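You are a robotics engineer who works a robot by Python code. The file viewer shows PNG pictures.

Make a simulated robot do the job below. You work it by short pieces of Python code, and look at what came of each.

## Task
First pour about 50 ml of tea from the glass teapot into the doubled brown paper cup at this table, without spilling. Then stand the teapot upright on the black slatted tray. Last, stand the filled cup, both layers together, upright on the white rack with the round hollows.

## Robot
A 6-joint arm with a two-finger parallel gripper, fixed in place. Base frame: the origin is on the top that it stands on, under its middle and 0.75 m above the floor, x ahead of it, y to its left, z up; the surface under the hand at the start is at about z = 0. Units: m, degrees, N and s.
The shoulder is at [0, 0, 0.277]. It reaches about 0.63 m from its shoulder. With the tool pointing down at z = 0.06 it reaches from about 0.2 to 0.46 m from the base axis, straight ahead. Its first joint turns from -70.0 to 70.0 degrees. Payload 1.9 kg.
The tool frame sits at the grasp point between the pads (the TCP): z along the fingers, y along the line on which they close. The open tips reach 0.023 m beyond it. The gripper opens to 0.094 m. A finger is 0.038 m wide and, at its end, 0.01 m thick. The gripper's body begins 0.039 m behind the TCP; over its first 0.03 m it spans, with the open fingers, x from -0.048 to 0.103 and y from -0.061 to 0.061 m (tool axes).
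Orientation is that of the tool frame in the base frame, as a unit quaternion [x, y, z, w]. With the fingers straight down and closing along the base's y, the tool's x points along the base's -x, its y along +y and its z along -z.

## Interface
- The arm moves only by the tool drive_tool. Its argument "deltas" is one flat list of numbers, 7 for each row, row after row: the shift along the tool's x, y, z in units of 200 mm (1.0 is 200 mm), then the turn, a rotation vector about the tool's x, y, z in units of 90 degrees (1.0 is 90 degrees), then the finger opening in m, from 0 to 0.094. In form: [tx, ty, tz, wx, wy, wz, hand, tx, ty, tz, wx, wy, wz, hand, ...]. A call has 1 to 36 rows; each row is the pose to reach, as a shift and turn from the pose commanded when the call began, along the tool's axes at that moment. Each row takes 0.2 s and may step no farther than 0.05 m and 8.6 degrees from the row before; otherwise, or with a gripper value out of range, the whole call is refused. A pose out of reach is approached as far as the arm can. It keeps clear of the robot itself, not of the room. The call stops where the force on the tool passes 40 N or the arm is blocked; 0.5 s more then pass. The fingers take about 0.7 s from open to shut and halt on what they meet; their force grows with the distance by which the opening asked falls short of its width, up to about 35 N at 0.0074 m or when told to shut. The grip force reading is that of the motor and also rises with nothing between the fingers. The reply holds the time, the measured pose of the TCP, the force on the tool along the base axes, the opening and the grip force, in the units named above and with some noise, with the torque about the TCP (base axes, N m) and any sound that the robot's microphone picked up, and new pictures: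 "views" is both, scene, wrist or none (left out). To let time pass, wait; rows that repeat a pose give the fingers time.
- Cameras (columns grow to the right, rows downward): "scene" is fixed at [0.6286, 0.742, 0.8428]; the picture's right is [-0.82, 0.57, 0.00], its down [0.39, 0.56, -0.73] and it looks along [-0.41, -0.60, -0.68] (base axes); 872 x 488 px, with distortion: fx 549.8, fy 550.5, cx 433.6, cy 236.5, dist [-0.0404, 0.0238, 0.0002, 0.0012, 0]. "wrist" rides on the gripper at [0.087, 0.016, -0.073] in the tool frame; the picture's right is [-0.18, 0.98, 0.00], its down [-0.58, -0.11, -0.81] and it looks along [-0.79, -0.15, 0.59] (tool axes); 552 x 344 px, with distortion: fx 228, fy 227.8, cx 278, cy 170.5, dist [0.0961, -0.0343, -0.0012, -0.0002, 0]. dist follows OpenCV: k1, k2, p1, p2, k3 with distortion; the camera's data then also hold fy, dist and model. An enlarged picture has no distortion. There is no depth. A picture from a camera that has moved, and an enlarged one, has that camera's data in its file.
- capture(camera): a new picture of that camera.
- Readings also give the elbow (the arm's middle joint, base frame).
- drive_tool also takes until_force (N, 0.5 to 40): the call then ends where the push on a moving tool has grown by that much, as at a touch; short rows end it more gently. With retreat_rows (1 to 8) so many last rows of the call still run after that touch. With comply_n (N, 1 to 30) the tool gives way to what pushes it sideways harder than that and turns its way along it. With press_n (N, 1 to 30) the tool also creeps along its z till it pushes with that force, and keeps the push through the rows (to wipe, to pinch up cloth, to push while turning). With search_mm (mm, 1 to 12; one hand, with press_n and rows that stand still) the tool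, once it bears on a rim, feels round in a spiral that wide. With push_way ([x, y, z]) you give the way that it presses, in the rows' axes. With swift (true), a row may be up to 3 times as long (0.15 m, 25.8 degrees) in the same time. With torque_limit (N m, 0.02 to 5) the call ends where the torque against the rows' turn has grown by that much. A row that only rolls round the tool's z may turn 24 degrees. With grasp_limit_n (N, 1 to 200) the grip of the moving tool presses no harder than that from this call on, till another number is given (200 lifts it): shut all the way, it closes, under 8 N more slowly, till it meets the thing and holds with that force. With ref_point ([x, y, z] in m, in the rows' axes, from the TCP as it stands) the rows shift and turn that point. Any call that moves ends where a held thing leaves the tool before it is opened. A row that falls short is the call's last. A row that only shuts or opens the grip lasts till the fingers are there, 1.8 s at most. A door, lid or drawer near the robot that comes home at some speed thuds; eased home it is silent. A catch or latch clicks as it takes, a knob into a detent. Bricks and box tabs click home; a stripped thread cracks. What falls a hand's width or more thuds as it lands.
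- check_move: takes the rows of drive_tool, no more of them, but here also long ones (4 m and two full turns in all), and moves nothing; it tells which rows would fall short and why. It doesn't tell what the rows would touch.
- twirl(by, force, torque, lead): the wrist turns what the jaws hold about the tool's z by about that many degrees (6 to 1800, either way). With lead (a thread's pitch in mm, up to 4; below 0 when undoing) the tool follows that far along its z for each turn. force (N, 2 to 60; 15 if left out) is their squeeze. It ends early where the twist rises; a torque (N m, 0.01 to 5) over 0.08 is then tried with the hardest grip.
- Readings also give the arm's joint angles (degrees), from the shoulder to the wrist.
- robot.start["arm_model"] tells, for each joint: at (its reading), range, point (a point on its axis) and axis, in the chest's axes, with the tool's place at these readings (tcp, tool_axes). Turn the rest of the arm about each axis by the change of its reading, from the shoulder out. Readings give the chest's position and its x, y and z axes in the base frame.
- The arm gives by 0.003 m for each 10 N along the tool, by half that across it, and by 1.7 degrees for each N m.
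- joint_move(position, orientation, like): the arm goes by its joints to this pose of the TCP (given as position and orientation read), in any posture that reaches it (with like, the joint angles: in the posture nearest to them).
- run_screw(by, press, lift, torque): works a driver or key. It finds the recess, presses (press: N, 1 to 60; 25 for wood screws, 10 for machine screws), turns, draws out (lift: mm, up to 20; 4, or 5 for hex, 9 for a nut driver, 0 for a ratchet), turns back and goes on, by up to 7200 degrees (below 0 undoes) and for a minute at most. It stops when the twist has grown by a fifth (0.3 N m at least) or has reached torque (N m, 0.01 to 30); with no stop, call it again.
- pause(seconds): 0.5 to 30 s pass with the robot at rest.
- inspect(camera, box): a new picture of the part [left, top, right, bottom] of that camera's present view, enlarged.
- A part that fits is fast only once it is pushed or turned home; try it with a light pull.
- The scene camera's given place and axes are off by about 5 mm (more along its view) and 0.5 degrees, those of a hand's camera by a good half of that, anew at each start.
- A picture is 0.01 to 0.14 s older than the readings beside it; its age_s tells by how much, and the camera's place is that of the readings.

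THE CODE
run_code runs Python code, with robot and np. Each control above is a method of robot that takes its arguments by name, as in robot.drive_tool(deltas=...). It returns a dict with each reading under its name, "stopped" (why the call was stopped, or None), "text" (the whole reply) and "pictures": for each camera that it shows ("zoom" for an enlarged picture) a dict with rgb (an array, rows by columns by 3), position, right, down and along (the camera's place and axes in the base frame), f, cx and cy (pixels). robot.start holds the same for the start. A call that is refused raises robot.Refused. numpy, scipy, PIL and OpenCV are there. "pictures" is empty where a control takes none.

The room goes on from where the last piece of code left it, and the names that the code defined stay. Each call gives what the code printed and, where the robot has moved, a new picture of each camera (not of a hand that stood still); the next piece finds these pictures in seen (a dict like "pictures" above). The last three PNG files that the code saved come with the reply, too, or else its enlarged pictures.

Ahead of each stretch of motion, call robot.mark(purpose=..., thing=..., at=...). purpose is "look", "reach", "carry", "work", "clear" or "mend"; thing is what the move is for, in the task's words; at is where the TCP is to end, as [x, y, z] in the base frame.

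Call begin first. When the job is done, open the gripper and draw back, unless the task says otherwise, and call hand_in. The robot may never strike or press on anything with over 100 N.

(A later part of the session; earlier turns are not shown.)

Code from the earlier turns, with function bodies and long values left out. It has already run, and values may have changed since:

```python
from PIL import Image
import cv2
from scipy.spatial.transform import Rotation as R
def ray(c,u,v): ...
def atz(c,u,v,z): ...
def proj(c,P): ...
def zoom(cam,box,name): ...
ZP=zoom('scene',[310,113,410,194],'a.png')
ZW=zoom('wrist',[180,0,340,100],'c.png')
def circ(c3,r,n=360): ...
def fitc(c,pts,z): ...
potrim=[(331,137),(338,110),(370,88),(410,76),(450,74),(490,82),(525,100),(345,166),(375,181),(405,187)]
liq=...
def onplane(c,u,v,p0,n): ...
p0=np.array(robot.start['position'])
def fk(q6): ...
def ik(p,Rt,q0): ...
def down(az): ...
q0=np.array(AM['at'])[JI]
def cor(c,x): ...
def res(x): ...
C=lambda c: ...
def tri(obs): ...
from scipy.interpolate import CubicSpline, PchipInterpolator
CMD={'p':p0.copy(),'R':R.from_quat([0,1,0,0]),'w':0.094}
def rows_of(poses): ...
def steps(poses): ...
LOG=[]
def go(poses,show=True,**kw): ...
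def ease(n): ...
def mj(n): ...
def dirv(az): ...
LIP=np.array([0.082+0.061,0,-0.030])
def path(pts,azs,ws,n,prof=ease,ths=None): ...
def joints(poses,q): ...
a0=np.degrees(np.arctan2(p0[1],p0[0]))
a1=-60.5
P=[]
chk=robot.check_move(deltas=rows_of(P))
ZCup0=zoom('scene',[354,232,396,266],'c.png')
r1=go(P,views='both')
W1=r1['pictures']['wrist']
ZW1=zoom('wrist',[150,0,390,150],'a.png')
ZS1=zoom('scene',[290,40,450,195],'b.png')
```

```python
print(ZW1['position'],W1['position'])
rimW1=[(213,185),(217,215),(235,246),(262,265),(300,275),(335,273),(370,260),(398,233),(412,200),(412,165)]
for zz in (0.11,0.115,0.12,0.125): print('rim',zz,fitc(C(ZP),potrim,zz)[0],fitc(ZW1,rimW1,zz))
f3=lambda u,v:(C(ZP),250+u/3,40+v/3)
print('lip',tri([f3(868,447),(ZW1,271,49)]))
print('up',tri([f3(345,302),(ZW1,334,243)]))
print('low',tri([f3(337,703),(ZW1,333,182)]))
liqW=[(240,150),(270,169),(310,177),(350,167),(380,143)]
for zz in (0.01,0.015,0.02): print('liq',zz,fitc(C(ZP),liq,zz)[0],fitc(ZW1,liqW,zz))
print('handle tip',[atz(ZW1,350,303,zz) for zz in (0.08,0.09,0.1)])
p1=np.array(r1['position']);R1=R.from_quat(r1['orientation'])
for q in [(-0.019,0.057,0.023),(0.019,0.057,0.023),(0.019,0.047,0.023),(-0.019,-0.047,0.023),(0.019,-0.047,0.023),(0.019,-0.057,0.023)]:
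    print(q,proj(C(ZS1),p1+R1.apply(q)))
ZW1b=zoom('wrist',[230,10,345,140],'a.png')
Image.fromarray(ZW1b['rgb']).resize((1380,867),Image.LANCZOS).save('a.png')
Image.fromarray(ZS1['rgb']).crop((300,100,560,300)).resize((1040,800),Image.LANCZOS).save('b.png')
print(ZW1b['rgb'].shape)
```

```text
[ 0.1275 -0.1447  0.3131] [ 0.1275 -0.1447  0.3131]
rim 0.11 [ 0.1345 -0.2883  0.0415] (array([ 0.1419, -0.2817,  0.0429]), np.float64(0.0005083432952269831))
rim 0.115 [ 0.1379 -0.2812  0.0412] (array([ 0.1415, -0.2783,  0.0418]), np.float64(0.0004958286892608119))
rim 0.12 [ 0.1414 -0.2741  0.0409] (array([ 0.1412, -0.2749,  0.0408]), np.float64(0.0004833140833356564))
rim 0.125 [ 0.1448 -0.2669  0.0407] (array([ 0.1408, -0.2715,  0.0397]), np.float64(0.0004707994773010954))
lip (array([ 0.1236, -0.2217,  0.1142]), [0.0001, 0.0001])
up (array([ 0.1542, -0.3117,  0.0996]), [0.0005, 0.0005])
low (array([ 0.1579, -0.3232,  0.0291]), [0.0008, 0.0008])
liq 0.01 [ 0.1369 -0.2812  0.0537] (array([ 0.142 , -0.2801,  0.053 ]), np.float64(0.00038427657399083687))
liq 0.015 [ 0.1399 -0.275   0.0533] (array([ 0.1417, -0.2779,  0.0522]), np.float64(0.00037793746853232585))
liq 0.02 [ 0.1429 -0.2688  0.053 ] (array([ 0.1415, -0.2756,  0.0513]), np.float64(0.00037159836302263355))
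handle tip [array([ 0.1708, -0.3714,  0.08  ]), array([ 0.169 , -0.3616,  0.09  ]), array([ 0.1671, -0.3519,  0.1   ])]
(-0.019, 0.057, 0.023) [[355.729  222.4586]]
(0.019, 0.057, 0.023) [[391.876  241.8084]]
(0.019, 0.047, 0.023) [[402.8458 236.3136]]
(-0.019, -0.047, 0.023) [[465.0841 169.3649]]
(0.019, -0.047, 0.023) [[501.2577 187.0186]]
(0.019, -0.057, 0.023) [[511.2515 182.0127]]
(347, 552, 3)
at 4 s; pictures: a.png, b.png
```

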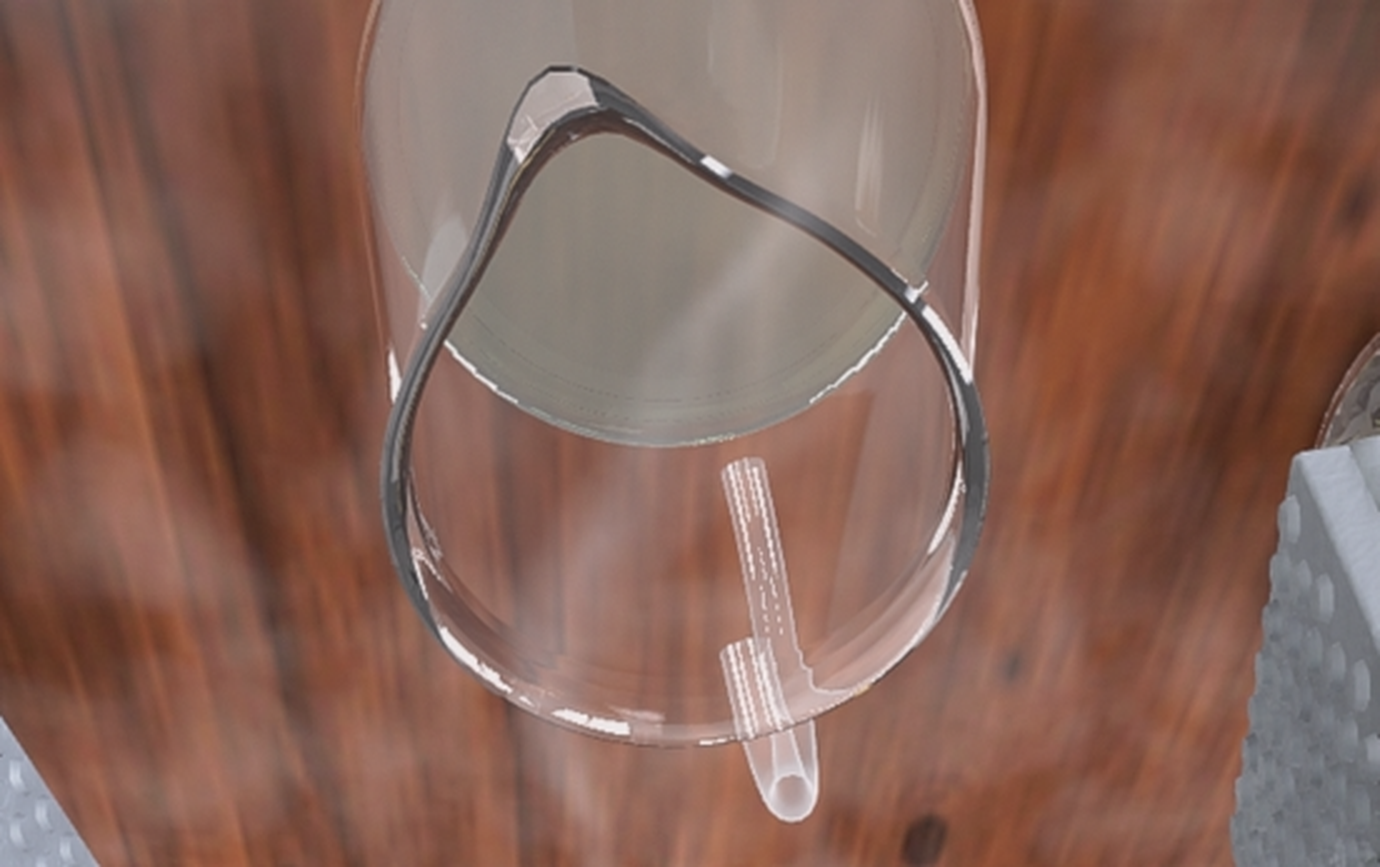

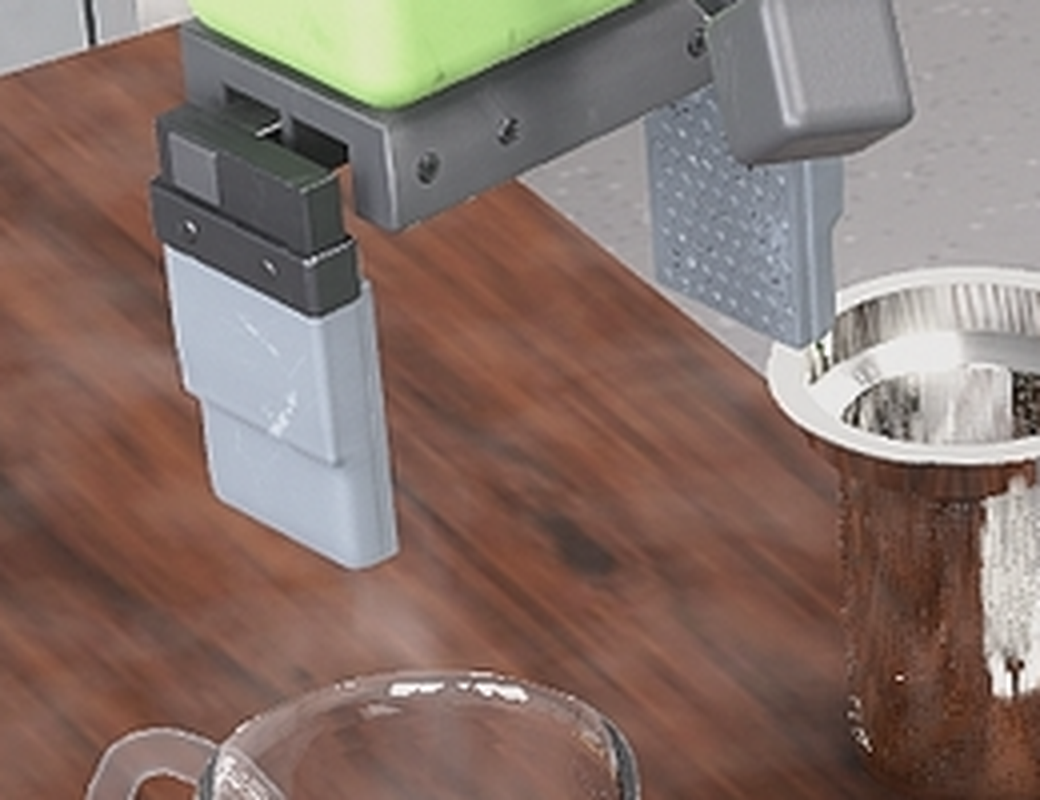

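```python
pc=np.array([0.1412,-0.2750,0]);AZ=108.5;s=dirv(AZ);n=np.array([-s[1],s[0],0])
for u,v in [(345,300),(270,235),(190,212),(130,230),(105,300),(110,370),(125,430),(180,550),(250,630),(335,703),(868,447),(72,300),(138,300),(190,180),(190,243)]:
    P=onplane(*f3(u,v),pc,n); print('   ',round((P-pc)@s,4),round(P[2],4),proj(ZW1b,P)*2.5)
for r_,z_ in [(0.068,0.09),(0.072,0.085)]:
    print(ik(pc-r_*s+[0,0,z_],down(AZ),[66,60,73,-14,53,0]))
```

```text
-0.0391 0.0993 [[739.0868 641.5882]]
    -0.0522 0.1044 [[758.1206 721.7591]]
    -0.0676 0.1021 [[776.1475 777.2279]]
    -0.0802 0.0944 [[787.6821 796.984 ]]
    -0.0873 0.0804 [[790.3536 772.5312]]
    -0.0883 0.0686 [[787.4374 735.4739]]
    -0.087 0.0592 [[783.0651 699.4664]]
    -0.079 0.0424 [[769.8929 616.1861]]
    -0.0666 0.0341 [[754.625 541.924]]
    -0.0511 0.0282 [[735.7893 458.6977]]
    0.0561 0.1141 [[555.168   69.3625]]
    -0.0942 0.0777 [[796.3451 787.8344]]
    -0.0805 0.083 [[784.1366 756.652 ]]
    -0.0667 0.1075 [[777.0164 794.9511]]
    -0.0684 0.0969 [[775.3232 760.4148]]
(array([ 64.3949,  56.8051,  83.6593, -11.9818,  45.9846,  -4.8734]), np.float64(2.296600687401451e-09))
(array([ 64.4695,  58.2901,  81.7984, -12.1073,  46.4284,  -5.0734]), np.float64(1.1021483725670578e-09))
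at 4 s; pictures: none, as the robot has not moved
```

```python
def sync(r,k=1.0):
    CMD['p']=CMD['p']+k*(np.array(r['position'])-CMD['p'])
    d=(R.from_quat(r['orientation'])*CMD['R'].inv()).as_rotvec();CMD['R']=R.from_rotvec(k*d)*CMD['R']
sync(r1,0.6)
G=pc-0.072*s+[0,0,0.088]
P=path([CMD['p'],pc-0.035*s+[0,0,0.195],G+[0,0,0.055],G],[102.6,107.5,AZ,AZ],[0.094,0.055,0.04,0.04],15)
print(steps(P))
robot.mark(purpose='reach',thing='glass teapot',at=list(map(float,G)))
r2=go(P,views='both')
ZW2=zoom('wrist',[170,20,410,220],'a.png')
ZS2=zoom('scene',[300,90,410,190],'b.png')
```

```text
[0.0223 0.9787]
time_s: 7.3
position: [0.1662, -0.344, 0.088]
orientation: [0.586, 0.811, -0.001, -0.001]
force: [-0.2, -0.2, -1.0]
moment: [-0.01, -0.02, -0.02]
width: 0.0387
gripper_force: 0.1
joint angles: [64.2, 58.2, 0.0, 81.1, -12.5, 47.5, -5.0]
elbow: [0.1027, -0.2094, 0.3926]
joints allow a turn about the tool's z of: [170.0, -160.0]
chest position: [0.0001, -0.0003, 0.2779]
chest axes: [[1.0, 0.0, 0.0], [0.0, 1.0, 0.0], [0.0, 0.0, 1.0]]
err [ 0.0022 -0.0007  0.    ] [-0.026   0.1599 -0.2011]
at 7 s; pictures: scene, wrist, a.png, b.png
```

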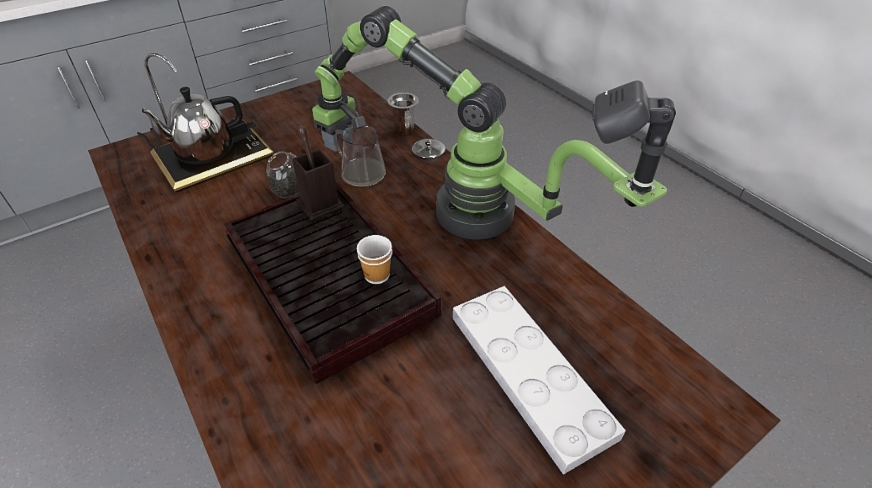

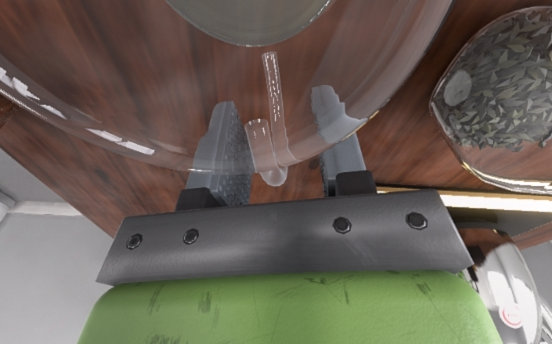

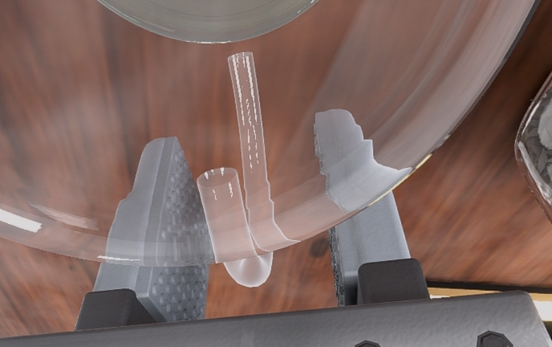

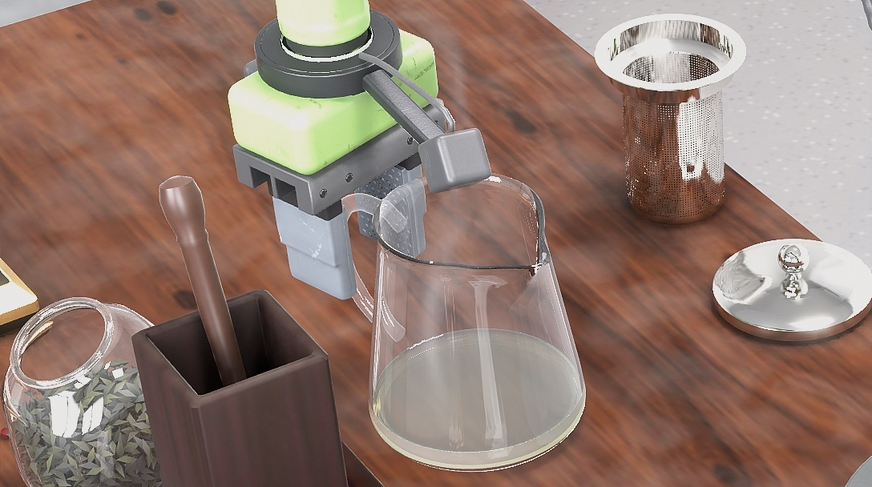

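```python
p2=np.array(r2['position']);R2=R.from_quat(r2['orientation'])
for nm,o in [('up',[f3(345,302),(ZW1,334,243),(ZW2,217,176)]),('low',[f3(337,703),(ZW1,333,182),(ZW2,240,55)])]:
    P_,e=tri(o);print(nm,P_,e,R2.inv().apply(P_-p2))
print(R2.inv().apply(atz(ZW2,217,176,0.0993)-p2),R2.inv().apply(atz(ZW2,240,55,0.0285)-p2),R2.inv().apply(atz(ZW2,251,272,0.101)-p2))
for q in [(0.019,0.0194,0.023),(0.019,-0.0194,0.023)]: print(proj(ZW2,p2+R2.apply(q)))
c=robot.capture(camera='wrist');print(c.keys(),c['text'])
```

```text
up [ 0.154  -0.312   0.0995] [0.0005, 0.0005, 0.0004] [ 0.0342 -0.0016 -0.0115]
low [ 0.1578 -0.3235  0.0288] [0.0008, 0.0008, 0.0002] [ 0.022  -0.0014  0.0592]
[ 0.0338 -0.002  -0.0113] [ 0.0217 -0.0016  0.0595] [ 0.0017 -0.0014 -0.013 ]
[[314.6811 119.052 ]]
[[178.1177 140.6819]]
dict_keys(['stopped', 'text', 'taken', 'pictures']) taken
at 7 s; pictures: none, as the robot has not moved
```

```python
pG=CMD['p']+CMD['R'].apply([0,-0.0018,0]);RG=CMD['R']
r3=go([(pG,RG,0.028),(pG,RG,0.016),(pG,RG,0.008),(pG,RG,0.0),(pG,RG,0.0)],views='both')
ZW3=zoom('wrist',[170,20,410,220],'a.png')
ZS3=zoom('scene',[300,90,410,190],'b.png')
```

```text
time_s: 8.8
position: [0.1639, -0.3435, 0.0879]
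orientation: [0.584, 0.812, 0.001, -0.001]
force: [-0.1, 0.4, 0.7]
mean force: [-0.67, 0.35, 0.51]
moment: [-0.03, -0.01, 0.04]
width: 0.0086
gripper_force: 35.2
joint angles: [64.5, 57.9, 0.0, 81.5, -12.3, 47.4, -5.5]
elbow: [0.0993, -0.2087, 0.3944]
joints allow a turn about the tool's z of: [170.0, -160.0]
chest position: [0.0001, -0.0003, 0.2779]
chest axes: [[1.0, 0.0, 0.0], [0.0, 1.0, 0.0], [0.0, 0.0, 1.0]]
err [ 0.0016  0.0004 -0.0001] [0.1599 0.026  0.0517]
at 9 s; pictures: scene, wrist, a.png, b.png
```

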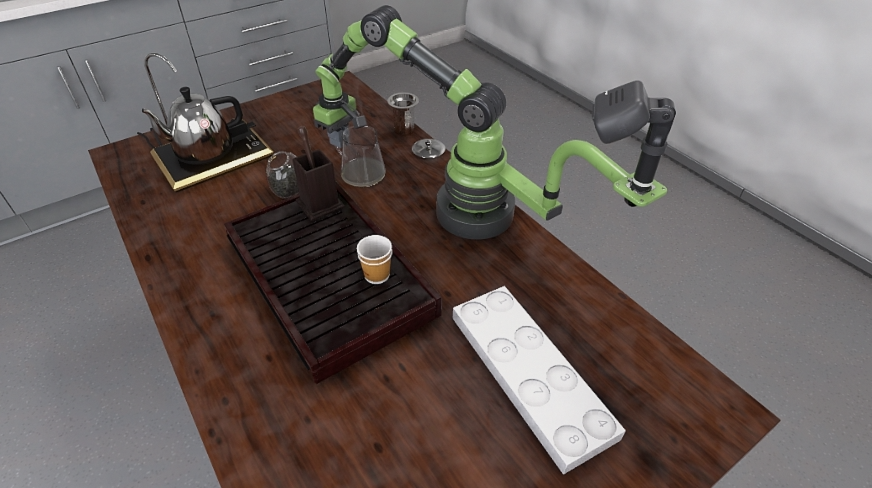

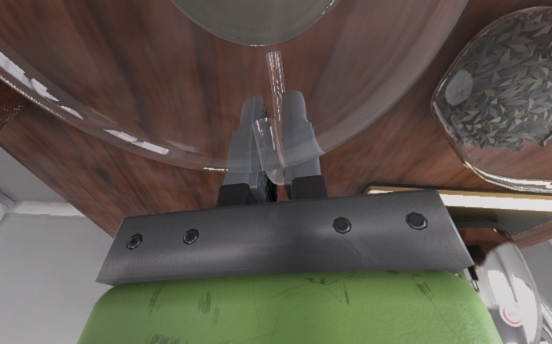

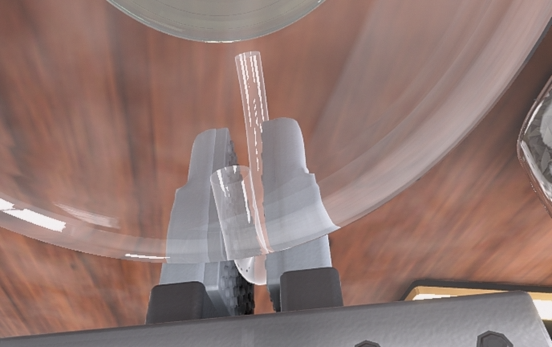

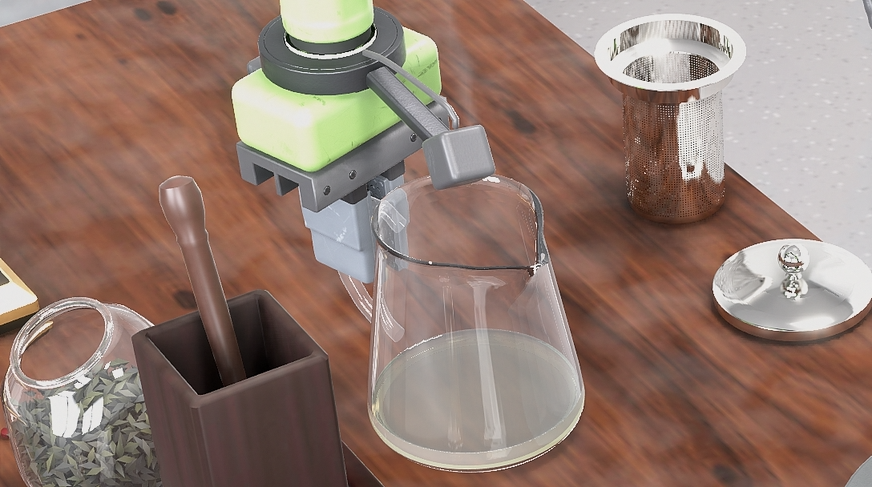

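```python
p3=np.array(r3['position']);R3=R.from_quat(r3['orientation'])
LIP=R3.inv().apply(np.array([0.1236,-0.2217,0.1142])-p3);BOT=R3.inv().apply(pc-p3);print(LIP,BOT)
g=0.001
X,Y,Z=np.meshgrid(np.arange(-0.056,0.056,g)+g/2,np.arange(-0.056,0.056,g)+g/2,np.arange(0.003,0.119,g)+g/2,indexing='ij')
rin=lambda z:np.interp(z,[0.003,0.005,0.009,0.015,0.11,0.12],[0.050,0.0525,0.0535,0.0528,0.037,0.038])
m=np.hypot(X,Y)<rin(Z);VX,VZ=X[m],Z[m]
print('V0',(VZ<0.015).sum()/1000)
def vol(th,wx,wz):
    t=np.radians(th);return ((VZ-wz)*np.cos(t)-(VX-wx)*np.sin(t)<0).sum()/1000
for th in range(54,92,2): print(th,[round(vol(th,*w)) for w in [(0.054,0.115),(0.040,0.092),(0.038,0.119)]])
CUP=np.array([0.3068,0.0862,0.1276])
AZP=125.
def pourpose(th,lipz,back,az=AZP):
    Rt=down(az)*R.from_euler('y',-th,degrees=True)
    lip=np.array([CUP[0],CUP[1],lipz])-back*dirv(az)
    return lip-Rt.apply(LIP),Rt,0.0
# pot surface points in the tool frame
pts=[]
for z_ in np.linspace(0,0.12,25):
    r_=np.interp(z_,[0,0.008,0.11,0.12],[0.053,0.056,0.040,0.041])
    for a in np.linspace(0,2*np.pi,48,endpoint=False): pts.append(BOT+[r_*np.cos(a),r_*np.sin(a),-z_])
for u in np.linspace(0,1,8): pts.append(LIP*u+(1-u)*(BOT+[0.043,0,-0.09]))
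for r_,z_ in [(0.092,0.06),(0.083,0.04),(0.067,0.03)]: pts.append(BOT+[-r_,0,-z_])
POT=np.array(pts)
def boxd(Q,lo,hi): return np.linalg.norm(np.maximum(np.maximum(np.array(lo)-Q,Q-np.array(hi)),0),axis=1).min()
def cyld(Q,c,r,top): return np.hypot(np.maximum(np.hypot(Q[:,0]-c[0],Q[:,1]-c[1])-r,0),np.maximum(Q[:,2]-top,0)).min()
def clear(p,Rt):
    Q=p+Rt.apply(POT)
    return np.round([boxd(Q,[0.263,-0.212,0],[0.345,-0.133,0.172]),cyld(Q,[0.302,-0.195],0.02,0.24),cyld(Q,CUP,0.033,0.128),boxd(Q,[0.23,-0.24,0],[0.505,0.21,0.058]),cyld(Q,[0,0],0.08,0.33)],3)
pe=pourpose(45,0.185,0.018)
print(pe[0])
P=path([CMD['p'],CMD['p']+[0,0.002,0.05],[0.19,-0.25,0.225],[0.25,-0.12,0.262],pe[0]],[AZ,AZ,110,116,AZP],[0]*5,30,ths=[0,0,0,8,45])
q=np.array([64.5,58,81,-12,47,-5.])
for p,Rt,w in P:
    q,e=ik(p,Rt,q);print(p,clear(p,Rt),np.round(q))
print(steps(P))
for a in [(55,0.165,0.016),(60,0.155,0.015),(65,0.15,0.014),(70,0.147,0.013),(80,0.143,0.012)]:
    p,Rt,w=pourpose(*a);q,e=ik(p,Rt,q);print(a,p,clear(p,Rt),np.round(q))
```

```text
[ 0.1284  0.0006 -0.0259] [0.0719 0.0002 0.0881]
V0 105.068
54 [291, 271, 445]
56 [263, 251, 417]
58 [235, 233, 388]
60 [210, 215, 360]
62 [185, 198, 332]
64 [162, 181, 305]
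66 [140, 166, 278]
68 [120, 151, 253]
70 [101, 136, 228]
72 [83, 123, 205]
74 [67, 109, 182]
76 [53, 97, 160]
78 [39, 85, 139]
80 [28, 73, 118]
82 [18, 63, 100]
84 [10, 52, 82]
86 [4, 43, 65]
88 [1, 34, 49]
90 [0, 25, 35]
[ 0.3793 -0.0182  0.2574]
[ 0.1623 -0.3438  0.0897] [0.083 0.105 0.31  0.042 0.173] [ 65.  57.  82. -12.  47.  -6.]
[ 0.1623 -0.3438  0.0948] [0.083 0.105 0.31  0.041 0.173] [ 65.  57.  82. -13.  48.  -6.]
[ 0.1623 -0.3437  0.1029] [0.083 0.105 0.31  0.041 0.173] [ 65.  55.  82. -13.  49.  -6.]
[ 0.1623 -0.3433  0.1135] [0.083 0.105 0.309 0.041 0.173] [ 65.  54.  82. -13.  51.  -7.]
[ 0.1623 -0.3427  0.1259] [0.082 0.105 0.309 0.041 0.172] [ 65.  52.  83. -14.  53.  -7.]
[ 0.1623 -0.3418  0.1389] [0.082 0.105 0.308 0.041 0.171] [ 65.  50.  83. -15.  56.  -8.]
[ 0.1632 -0.3379  0.1527] [0.08  0.102 0.304 0.041 0.168] [ 64.  47.  83. -15.  57.  -8.]
[ 0.1656 -0.3288  0.1675] [0.074 0.097 0.295 0.042 0.161] [ 63.  44.  86. -16.  59.  -8.]
[ 0.1696 -0.3146  0.1828] [0.066 0.088 0.281 0.048 0.151] [ 62.  40.  89. -16.  60.  -7.]
[ 0.175  -0.2963  0.1977] [0.057 0.078 0.262 0.057 0.138] [ 59.  36.  93. -16.  60.  -5.]
[ 0.1814 -0.2757  0.2113] [0.05  0.069 0.241 0.068 0.125] [ 57.  32.  96. -16.  61.  -3.]
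[ 0.1882 -0.2551  0.2225] [0.043 0.063 0.221 0.078 0.113] [ 54.  28. 100. -17.  61.  -0.]
[ 0.1951 -0.2356  0.2315] [0.037 0.059 0.202 0.085 0.104] [ 50.  25. 102. -17.  62.   3.]
[ 0.2032 -0.214   0.2402] [0.029 0.057 0.182 0.093 0.096] [ 46.  21. 105. -17.  62.   6.]
[ 0.2123 -0.191   0.2481] [0.021 0.058 0.16  0.099 0.09 ] [ 41.  18. 108. -18.  61.  11.]
[ 0.2225 -0.168   0.2548] [0.016 0.051 0.14  0.103 0.088] [ 36.  15. 110. -18.  60.  16.]
[ 0.2336 -0.1461  0.2595] [0.018 0.045 0.119 0.104 0.089] [ 30.  13. 112. -20.  59.  22.]
[ 0.2455 -0.1265  0.2618] [0.022 0.046 0.1   0.102 0.095] [ 24.  13. 112. -22.  58.  28.]
[ 0.2582 -0.1095  0.262 ] [0.027 0.052 0.082 0.097 0.104] [ 19.  13. 112. -24.  57.  35.]
[ 0.2721 -0.0938  0.2619] [0.033 0.06  0.066 0.091 0.117] [ 14.  13. 112. -28.  55.  42.]
[ 0.287  -0.0795  0.2618] [0.04  0.072 0.051 0.084 0.129] [  8.  14. 111. -33.  53.  51.]
[ 0.3021 -0.0666  0.2615] [0.047 0.085 0.04  0.077 0.143] [  3.  16. 110. -39.  52.  60.]
[ 0.3171 -0.0552  0.2611] [0.052 0.094 0.032 0.07  0.157] [ -1.  18. 109. -46.  52.  68.]
[ 0.3314 -0.0453  0.2605] [0.056 0.098 0.029 0.064 0.171] [ -5.  21. 107. -53.  52.  75.]
[ 0.3446 -0.0371  0.2598] [0.058 0.103 0.03  0.059 0.185] [ -8.  23. 105. -59.  53.  82.]
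[ 0.3562 -0.0303  0.2591] [0.06  0.107 0.032 0.055 0.197] [-10.  25. 104. -65.  55.  87.]
[ 0.3659 -0.0251  0.2585] [0.062 0.111 0.034 0.052 0.207] [-12.  27. 102. -69.  56.  90.]
[ 0.3731 -0.0213  0.2579] [0.063 0.115 0.036 0.05  0.215] [-13.  29. 101. -73.  57.  93.]
[ 0.3777 -0.019   0.2576] [0.065 0.117 0.038 0.049 0.22 ] [-14.  30. 100. -75.  58.  94.]
[ 0.3793 -0.0182  0.2574] [0.065 0.118 0.038 0.049 0.221] [-14.  30. 100. -76.  58.  95.]
[0.026  4.6125]
(55, 0.165, 0.016) [ 0.3699 -0.0049  0.2553] [0.066 0.118 0.032 0.044 0.217] [-20.  32. 106. -91.  65. 110.]
(60, 0.155, 0.015) [0.3646 0.0026 0.2532] [0.067 0.118 0.027 0.043 0.215] [-23.  33. 108. -98.  71. 116.]
(65, 0.15, 0.014) [0.359  0.0107 0.2554] [0.069 0.119 0.022 0.047 0.213] [ -26.   34.  110. -103.   77.  119.]
(70, 0.147, 0.013) [0.353  0.0193 0.2588] [0.072 0.121 0.019 0.053 0.211] [ -29.   36.  111. -107.   83.  121.]
(80, 0.143, 0.012) [0.3407 0.0369 0.2649] [0.079 0.125 0.015 0.068 0.206] [ -35.   39.  112. -115.   97.  122.]
at 9 s; pictures: none, as the robot has not moved
```

```python
robot.mark(purpose='carry',thing='glass teapot',at=list(map(float,pe[0])))
P=path([CMD['p'],CMD['p']+[0,0.001,0.03],CMD['p']+[0.002,0.015,0.08]],[AZ]*3,[0]*3,8)
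r4=go(P,views='both')
ZW4=zoom('wrist',[170,20,410,220],'a.png')
ZS4=zoom('scene',[295,60,405,170],'b.png')
```

```text
time_s: 10.8
position: [0.1645, -0.3302, 0.1691]
orientation: [0.585, 0.811, -0.001, 0.002]
force: [-1.1, 0.1, -3.3]
moment: [-0.21, -0.11, 0.0]
width: 0.0086
gripper_force: 35.2
joint angles: [63.4, 44.0, 0.0, 85.6, -15.8, 58.6, -7.5]
elbow: [0.0878, -0.1762, 0.4433]
joints allow a turn about the tool's z of: [180.0, -160.0]
chest position: [0.0001, -0.0003, 0.2779]
chest axes: [[1.0, 0.0, 0.0], [0.0, 1.0, 0.0], [0.0, 0.0, 1.0]]
err [ 0.0002 -0.0013  0.0011] [-0.2269 -0.1191 -0.1082]
at 11 s; pictures: scene, wrist, a.png, b.png
```

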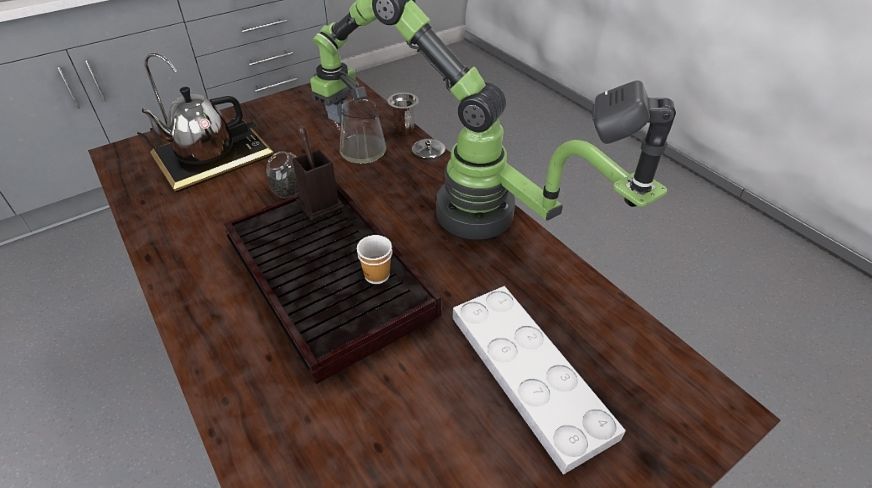

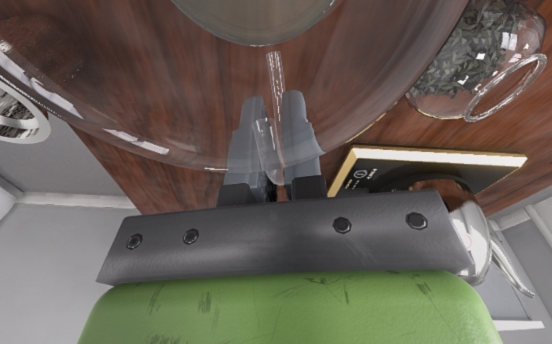

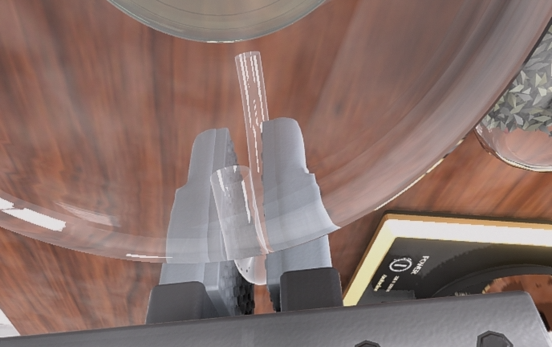

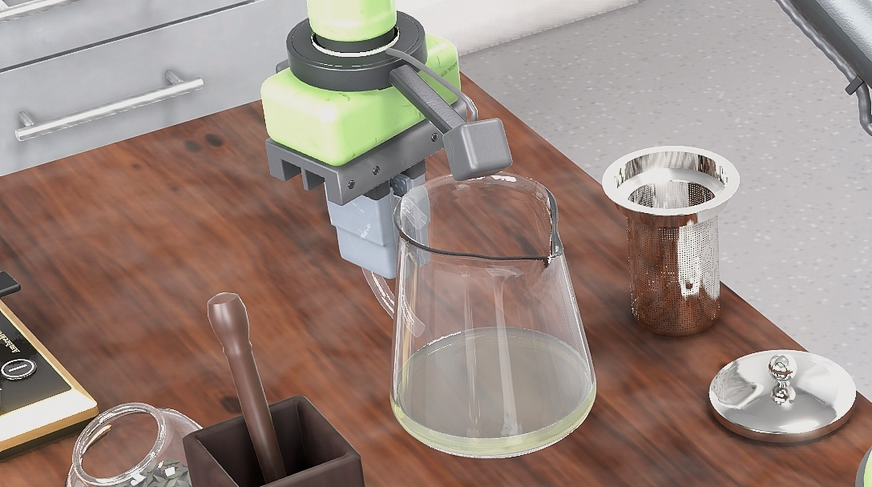

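```python
pe=pourpose(52,0.165,0.015)
P=path([CMD['p'],[0.185,-0.25,0.245],[0.245,-0.115,0.282],[0.315,-0.045,0.275],pe[0]],[AZ,109,114,121,AZP],[0]*5,32,ths=[0,0,5,27,52])
q=np.array([64.5,58,81,-12,47,-5.]);cl=[]
for p,Rt,w in P:
    q,e=ik(p,Rt,q);cl.append(clear(p,Rt))
print(np.min(cl,0),steps(P),q)
chk=robot.check_move(deltas=rows_of(P));print(chk['text'])
if np.min(cl)>0.022 and 'every row is in reach' in chk['text']:
    robot.mark(purpose='carry',thing='glass teapot',at=list(map(float,pe[0])))
    r5=go(P,views='both')
    ZW5=zoom('wrist',[170,20,410,220],'a.png')
    ZS5=zoom('scene',[280,160,420,290],'b.png')
    ZS5c=zoom('scene',[345,215,405,270],'c.png')
```

```text
[0.028 0.054 0.026 0.04  0.082] [0.0214 5.0518] [-18.6221  31.6939 104.9296 -87.7134  62.1857 107.7538]
every row is in reach
time_s: 17.8
position: [0.3731, -0.0063, 0.2486]
orientation: [0.418, 0.797, -0.202, 0.386]
force: [-0.8, 0.0, -1.7]
moment: [-0.01, -0.06, -0.01]
width: 0.0086
gripper_force: 34.6
joint angles: [-18.5, 32.2, 0.0, 104.0, -87.1, 62.2, 107.1]
elbow: [0.153, 0.0498, 0.4823]
joints allow a turn about the tool's z of: [60.0, -280.0]
chest position: [0.0001, -0.0003, 0.2779]
chest axes: [[1.0, 0.0, 0.0], [0.0, 1.0, 0.0], [0.0, 0.0, 1.0]]
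err [ 0.0011  0.0016 -0.0016] [ 0.3006  0.1597 -0.3313]
at 18 s; pictures: scene, wrist, a.png, b.png, c.png
```

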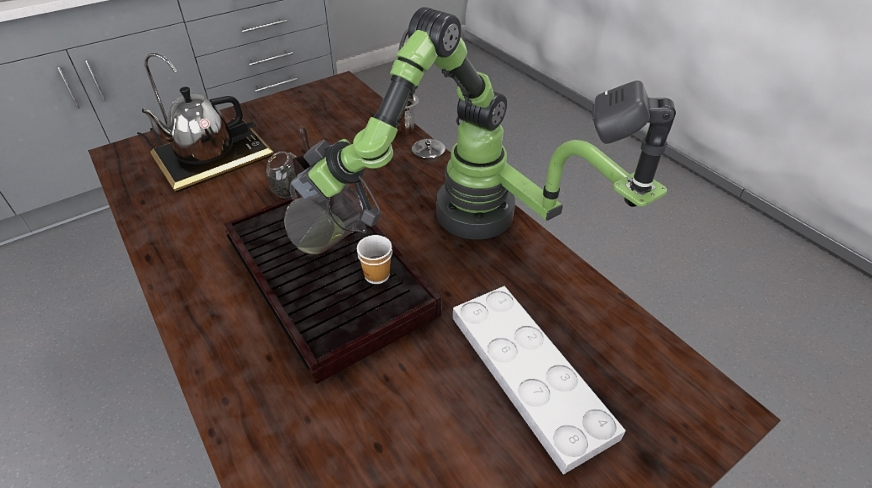

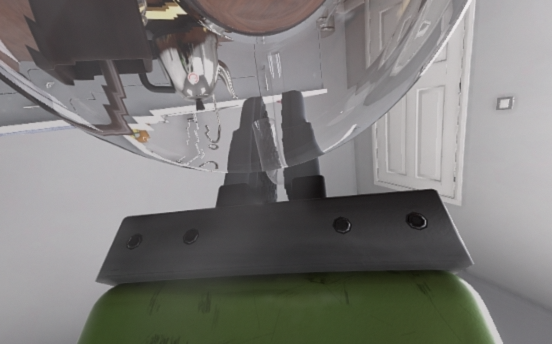

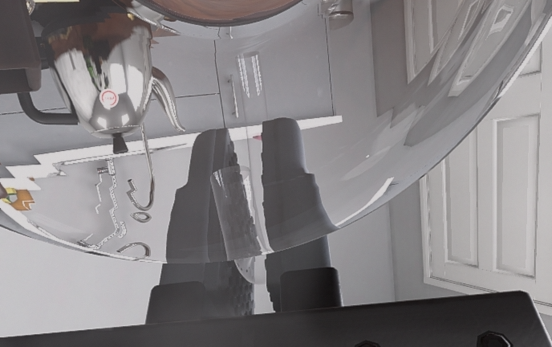

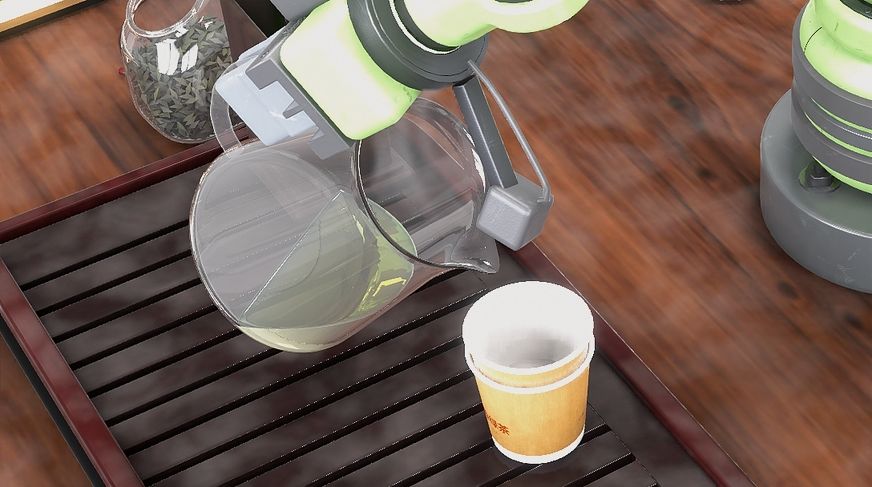

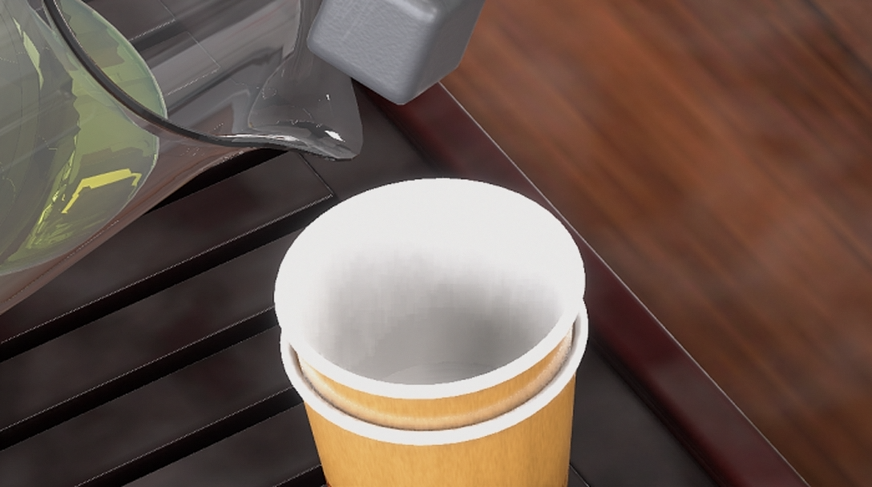

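```python
def pose_of(r): return np.array(r['position']),R.from_quat(r['orientation'])
def tilt_of(r): return np.degrees(np.arccos(-R.from_quat(r['orientation']).apply([0,0,1])[2]))
VY=Y[m]
def pot_level_curve(r,V):
    p,Rt=pose_of(r);M=Rt.as_matrix()
    T=lambda x,y,z:np.stack([BOT[0]+x,BOT[1]+y,BOT[2]-z],-1)@M.T+p
    h=np.sort(T(VX,VY,VZ)[:,2])[int(V*1000)]
    a,zz=np.meshgrid(np.linspace(0,2*np.pi,300),np.linspace(0.003,0.119,300))
    Q=T(rin(zz)*np.cos(a),rin(zz)*np.sin(a),zz).reshape(-1,3)
    a,rr=np.meshgrid(np.linspace(0,2*np.pi,200),np.linspace(0,0.05,100))
    Q=np.r_[Q,T(rr*np.cos(a),rr*np.sin(a),0.003+0*a).reshape(-1,3)]
    return Q[np.abs(Q[:,2]-h)<0.00012]
def draw(c,items,name,sc=1.5):
    im=cv2.resize(c['rgb'],None,fx=sc,fy=sc,interpolation=cv2.INTER_CUBIC)
    for Q,col in items:
        for u,v in (proj(c,Q)+0.5)*sc-0.5: cv2.circle(im,(int(round(u)),int(round(v))),1 if len(np.atleast_2d(Q))>1 else 4,col,-1)
    Image.fromarray(im).save(name)
p5,R5=pose_of(r5);lip5=p5+R5.apply(LIP);print(lip5,tilt_of(r5))
Z=zoom('scene',[280,190,400,262],'b.png')
draw(C(Z),[(lip5,(255,0,0)),(circ(CUP,0.0323,60),(0,0,255)),(pot_level_curve(r5,105),(255,0,0)),(pot_level_curve(r5,85),(0,255,255))],'a.png')
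draw(C(ZS5c),[(lip5,(255,0,0)),(circ(CUP,0.0323,60),(0,0,255)),(circ([*CUP[:2],0.068],0.0232,60),(0,255,0))],'c.png')
```

```text
[0.3167 0.0763 0.164 ] 51.66205545125637
at 18 s; pictures: b.png, a.png, c.png
```

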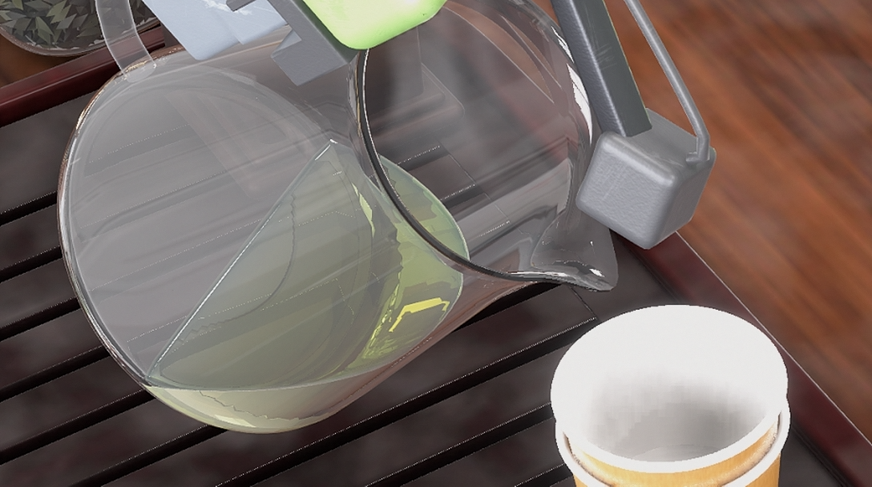

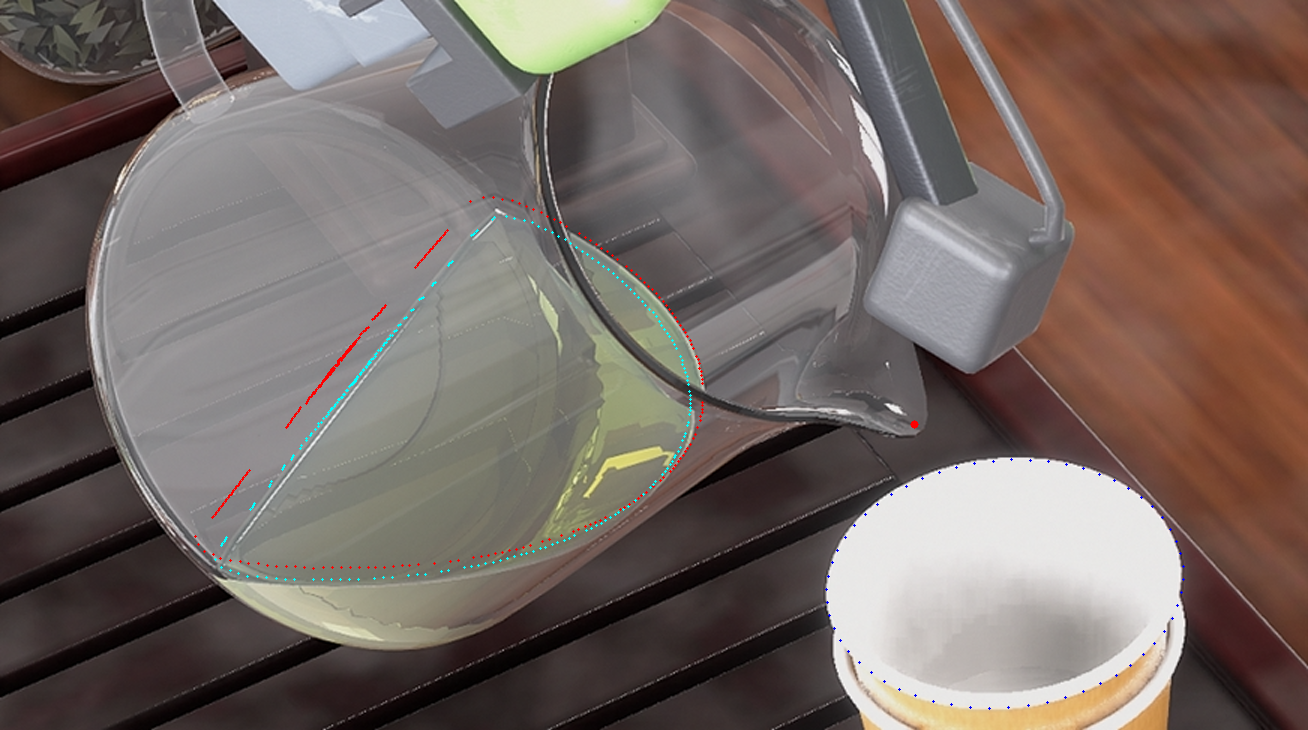

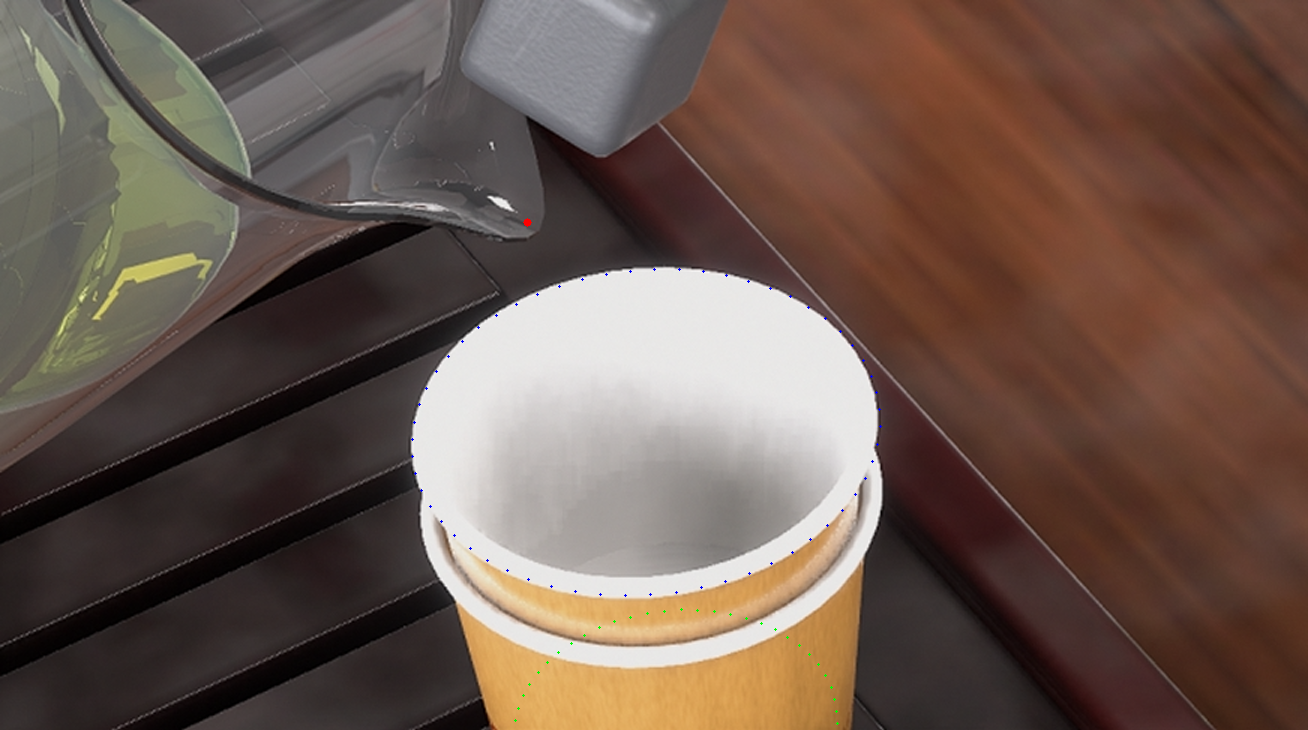

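```python
def stretch(im,lo,hi): return np.clip((im.astype(float)-lo)/(hi-lo)*255,0,255).astype(np.uint8)
Image.fromarray(stretch(ZW['rgb'],150,245)).crop((140,30,340,270)).resize((1000,1200),Image.BICUBIC).save('a.png')
Image.fromarray(ZCup0['rgb']).save('b.png')
Zc=zoom('scene',[354,232,396,286],'c.png')
for zz in (0.065,0.07,0.075,0.08,0.085):
    a=atz(C(ZS5c),455,362,zz);b=atz(ZW,250,184,zz)
    print(zz,np.linalg.norm(a[:2]-CUP[:2]),np.linalg.norm(b[:2]-CUP[:2]))
```

```text
0.065 0.039841206961298205 0.0335746443804583
0.07 0.03484386726225744 0.03097742547135051
0.075 0.02985383317475676 0.0283872185669045
0.08 0.024875501611871024 0.025806135175004997
0.085 0.019917649495805812 0.0232372156884027
at 18 s; pictures: a.png, b.png, c.png
```

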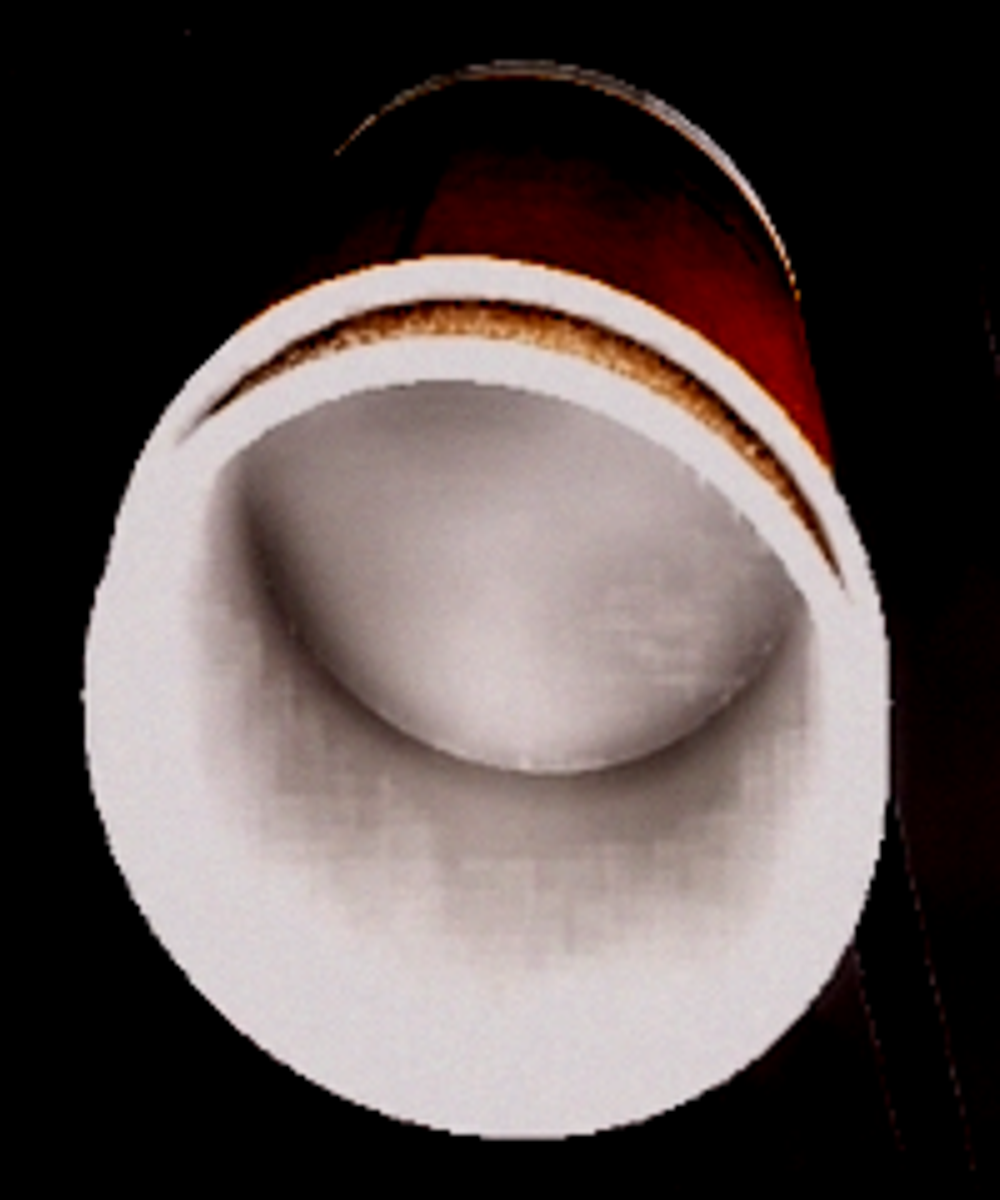

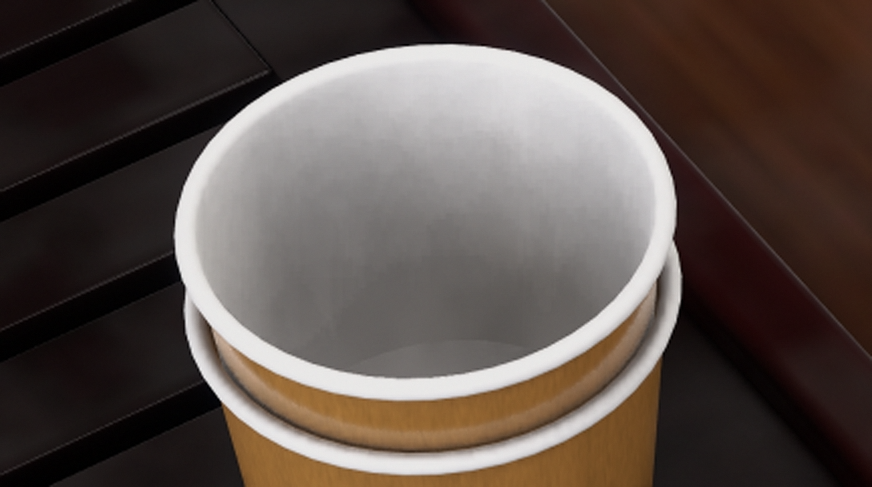

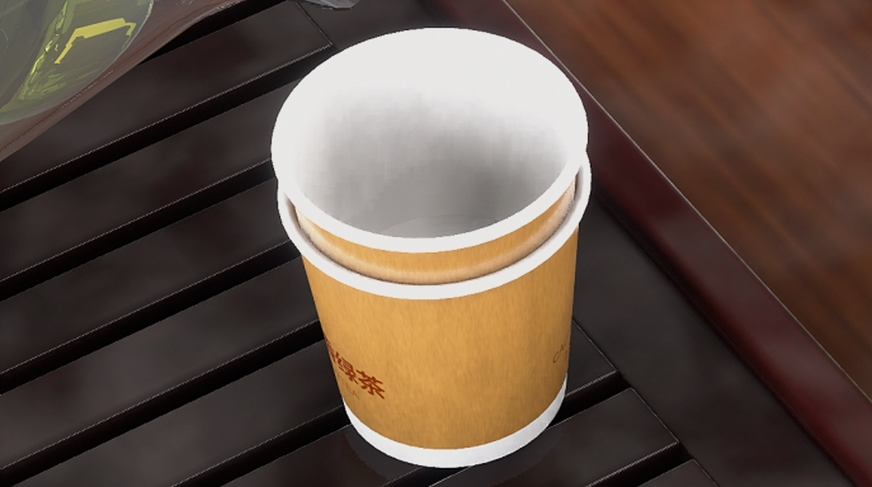

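```python
def pp(th):
    return pourpose(th,np.interp(th,[52,60,68,75,85],[0.165,0.154,0.147,0.145,0.144]),np.interp(th,[52,68,80],[0.015,0.011,0.011]))
f=PchipInterpolator([0,1,4,8,12,16,17],[52,52.5,58,66,70.8,73.7,74])
P=[pp(float(f(i))) for i in range(1,18)]
print(steps(P),np.min([clear(p,Rt) for p,Rt,w in P],0))
robot.mark(purpose='work',thing='pour tea from the glass teapot into the paper cup',at=list(map(float,pp(79)[0])))
def lookpour(r,V=None):
    p,Rt=pose_of(r);print('tilt',tilt_of(r),'lip',p+Rt.apply(LIP))
    A=zoom('scene',[285,180,405,275],'a.png');B=zoom('scene',[354,232,396,266],'b.png')
    return A,B
r6=go(P)
A6,B6=lookpour(r6)
```

```text
[0.0045 2.1619] [0.066 0.118 0.017 0.04  0.208]
time_s: 21.6
position: [0.3494, 0.0274, 0.2618]
orientation: [0.37, 0.709, -0.277, 0.532]
force: [0.0, 0.6, -3.2]
moment: [0.06, 0.07, 0.02]
width: 0.0086
gripper_force: 35.3
joint angles: [-31.7, 37.3, 0.0, 111.1, -110.1, 88.8, 121.1]
elbow: [0.1442, 0.094, 0.4681]
joints allow a turn about the tool's z of: [50.0, -290.0]
chest position: [0.0001, -0.0003, 0.2779]
chest axes: [[1.0, 0.0, 0.0], [0.0, 1.0, 0.0], [0.0, 0.0, 1.0]]
err [ 0.0022 -0.0001  0.0003] [ 0.2433  0.1076 -0.0781]
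tilt 73.7389305024952 lip [0.3151 0.0777 0.1458]
at 22 s; pictures: scene, wrist, a.png, b.png
```

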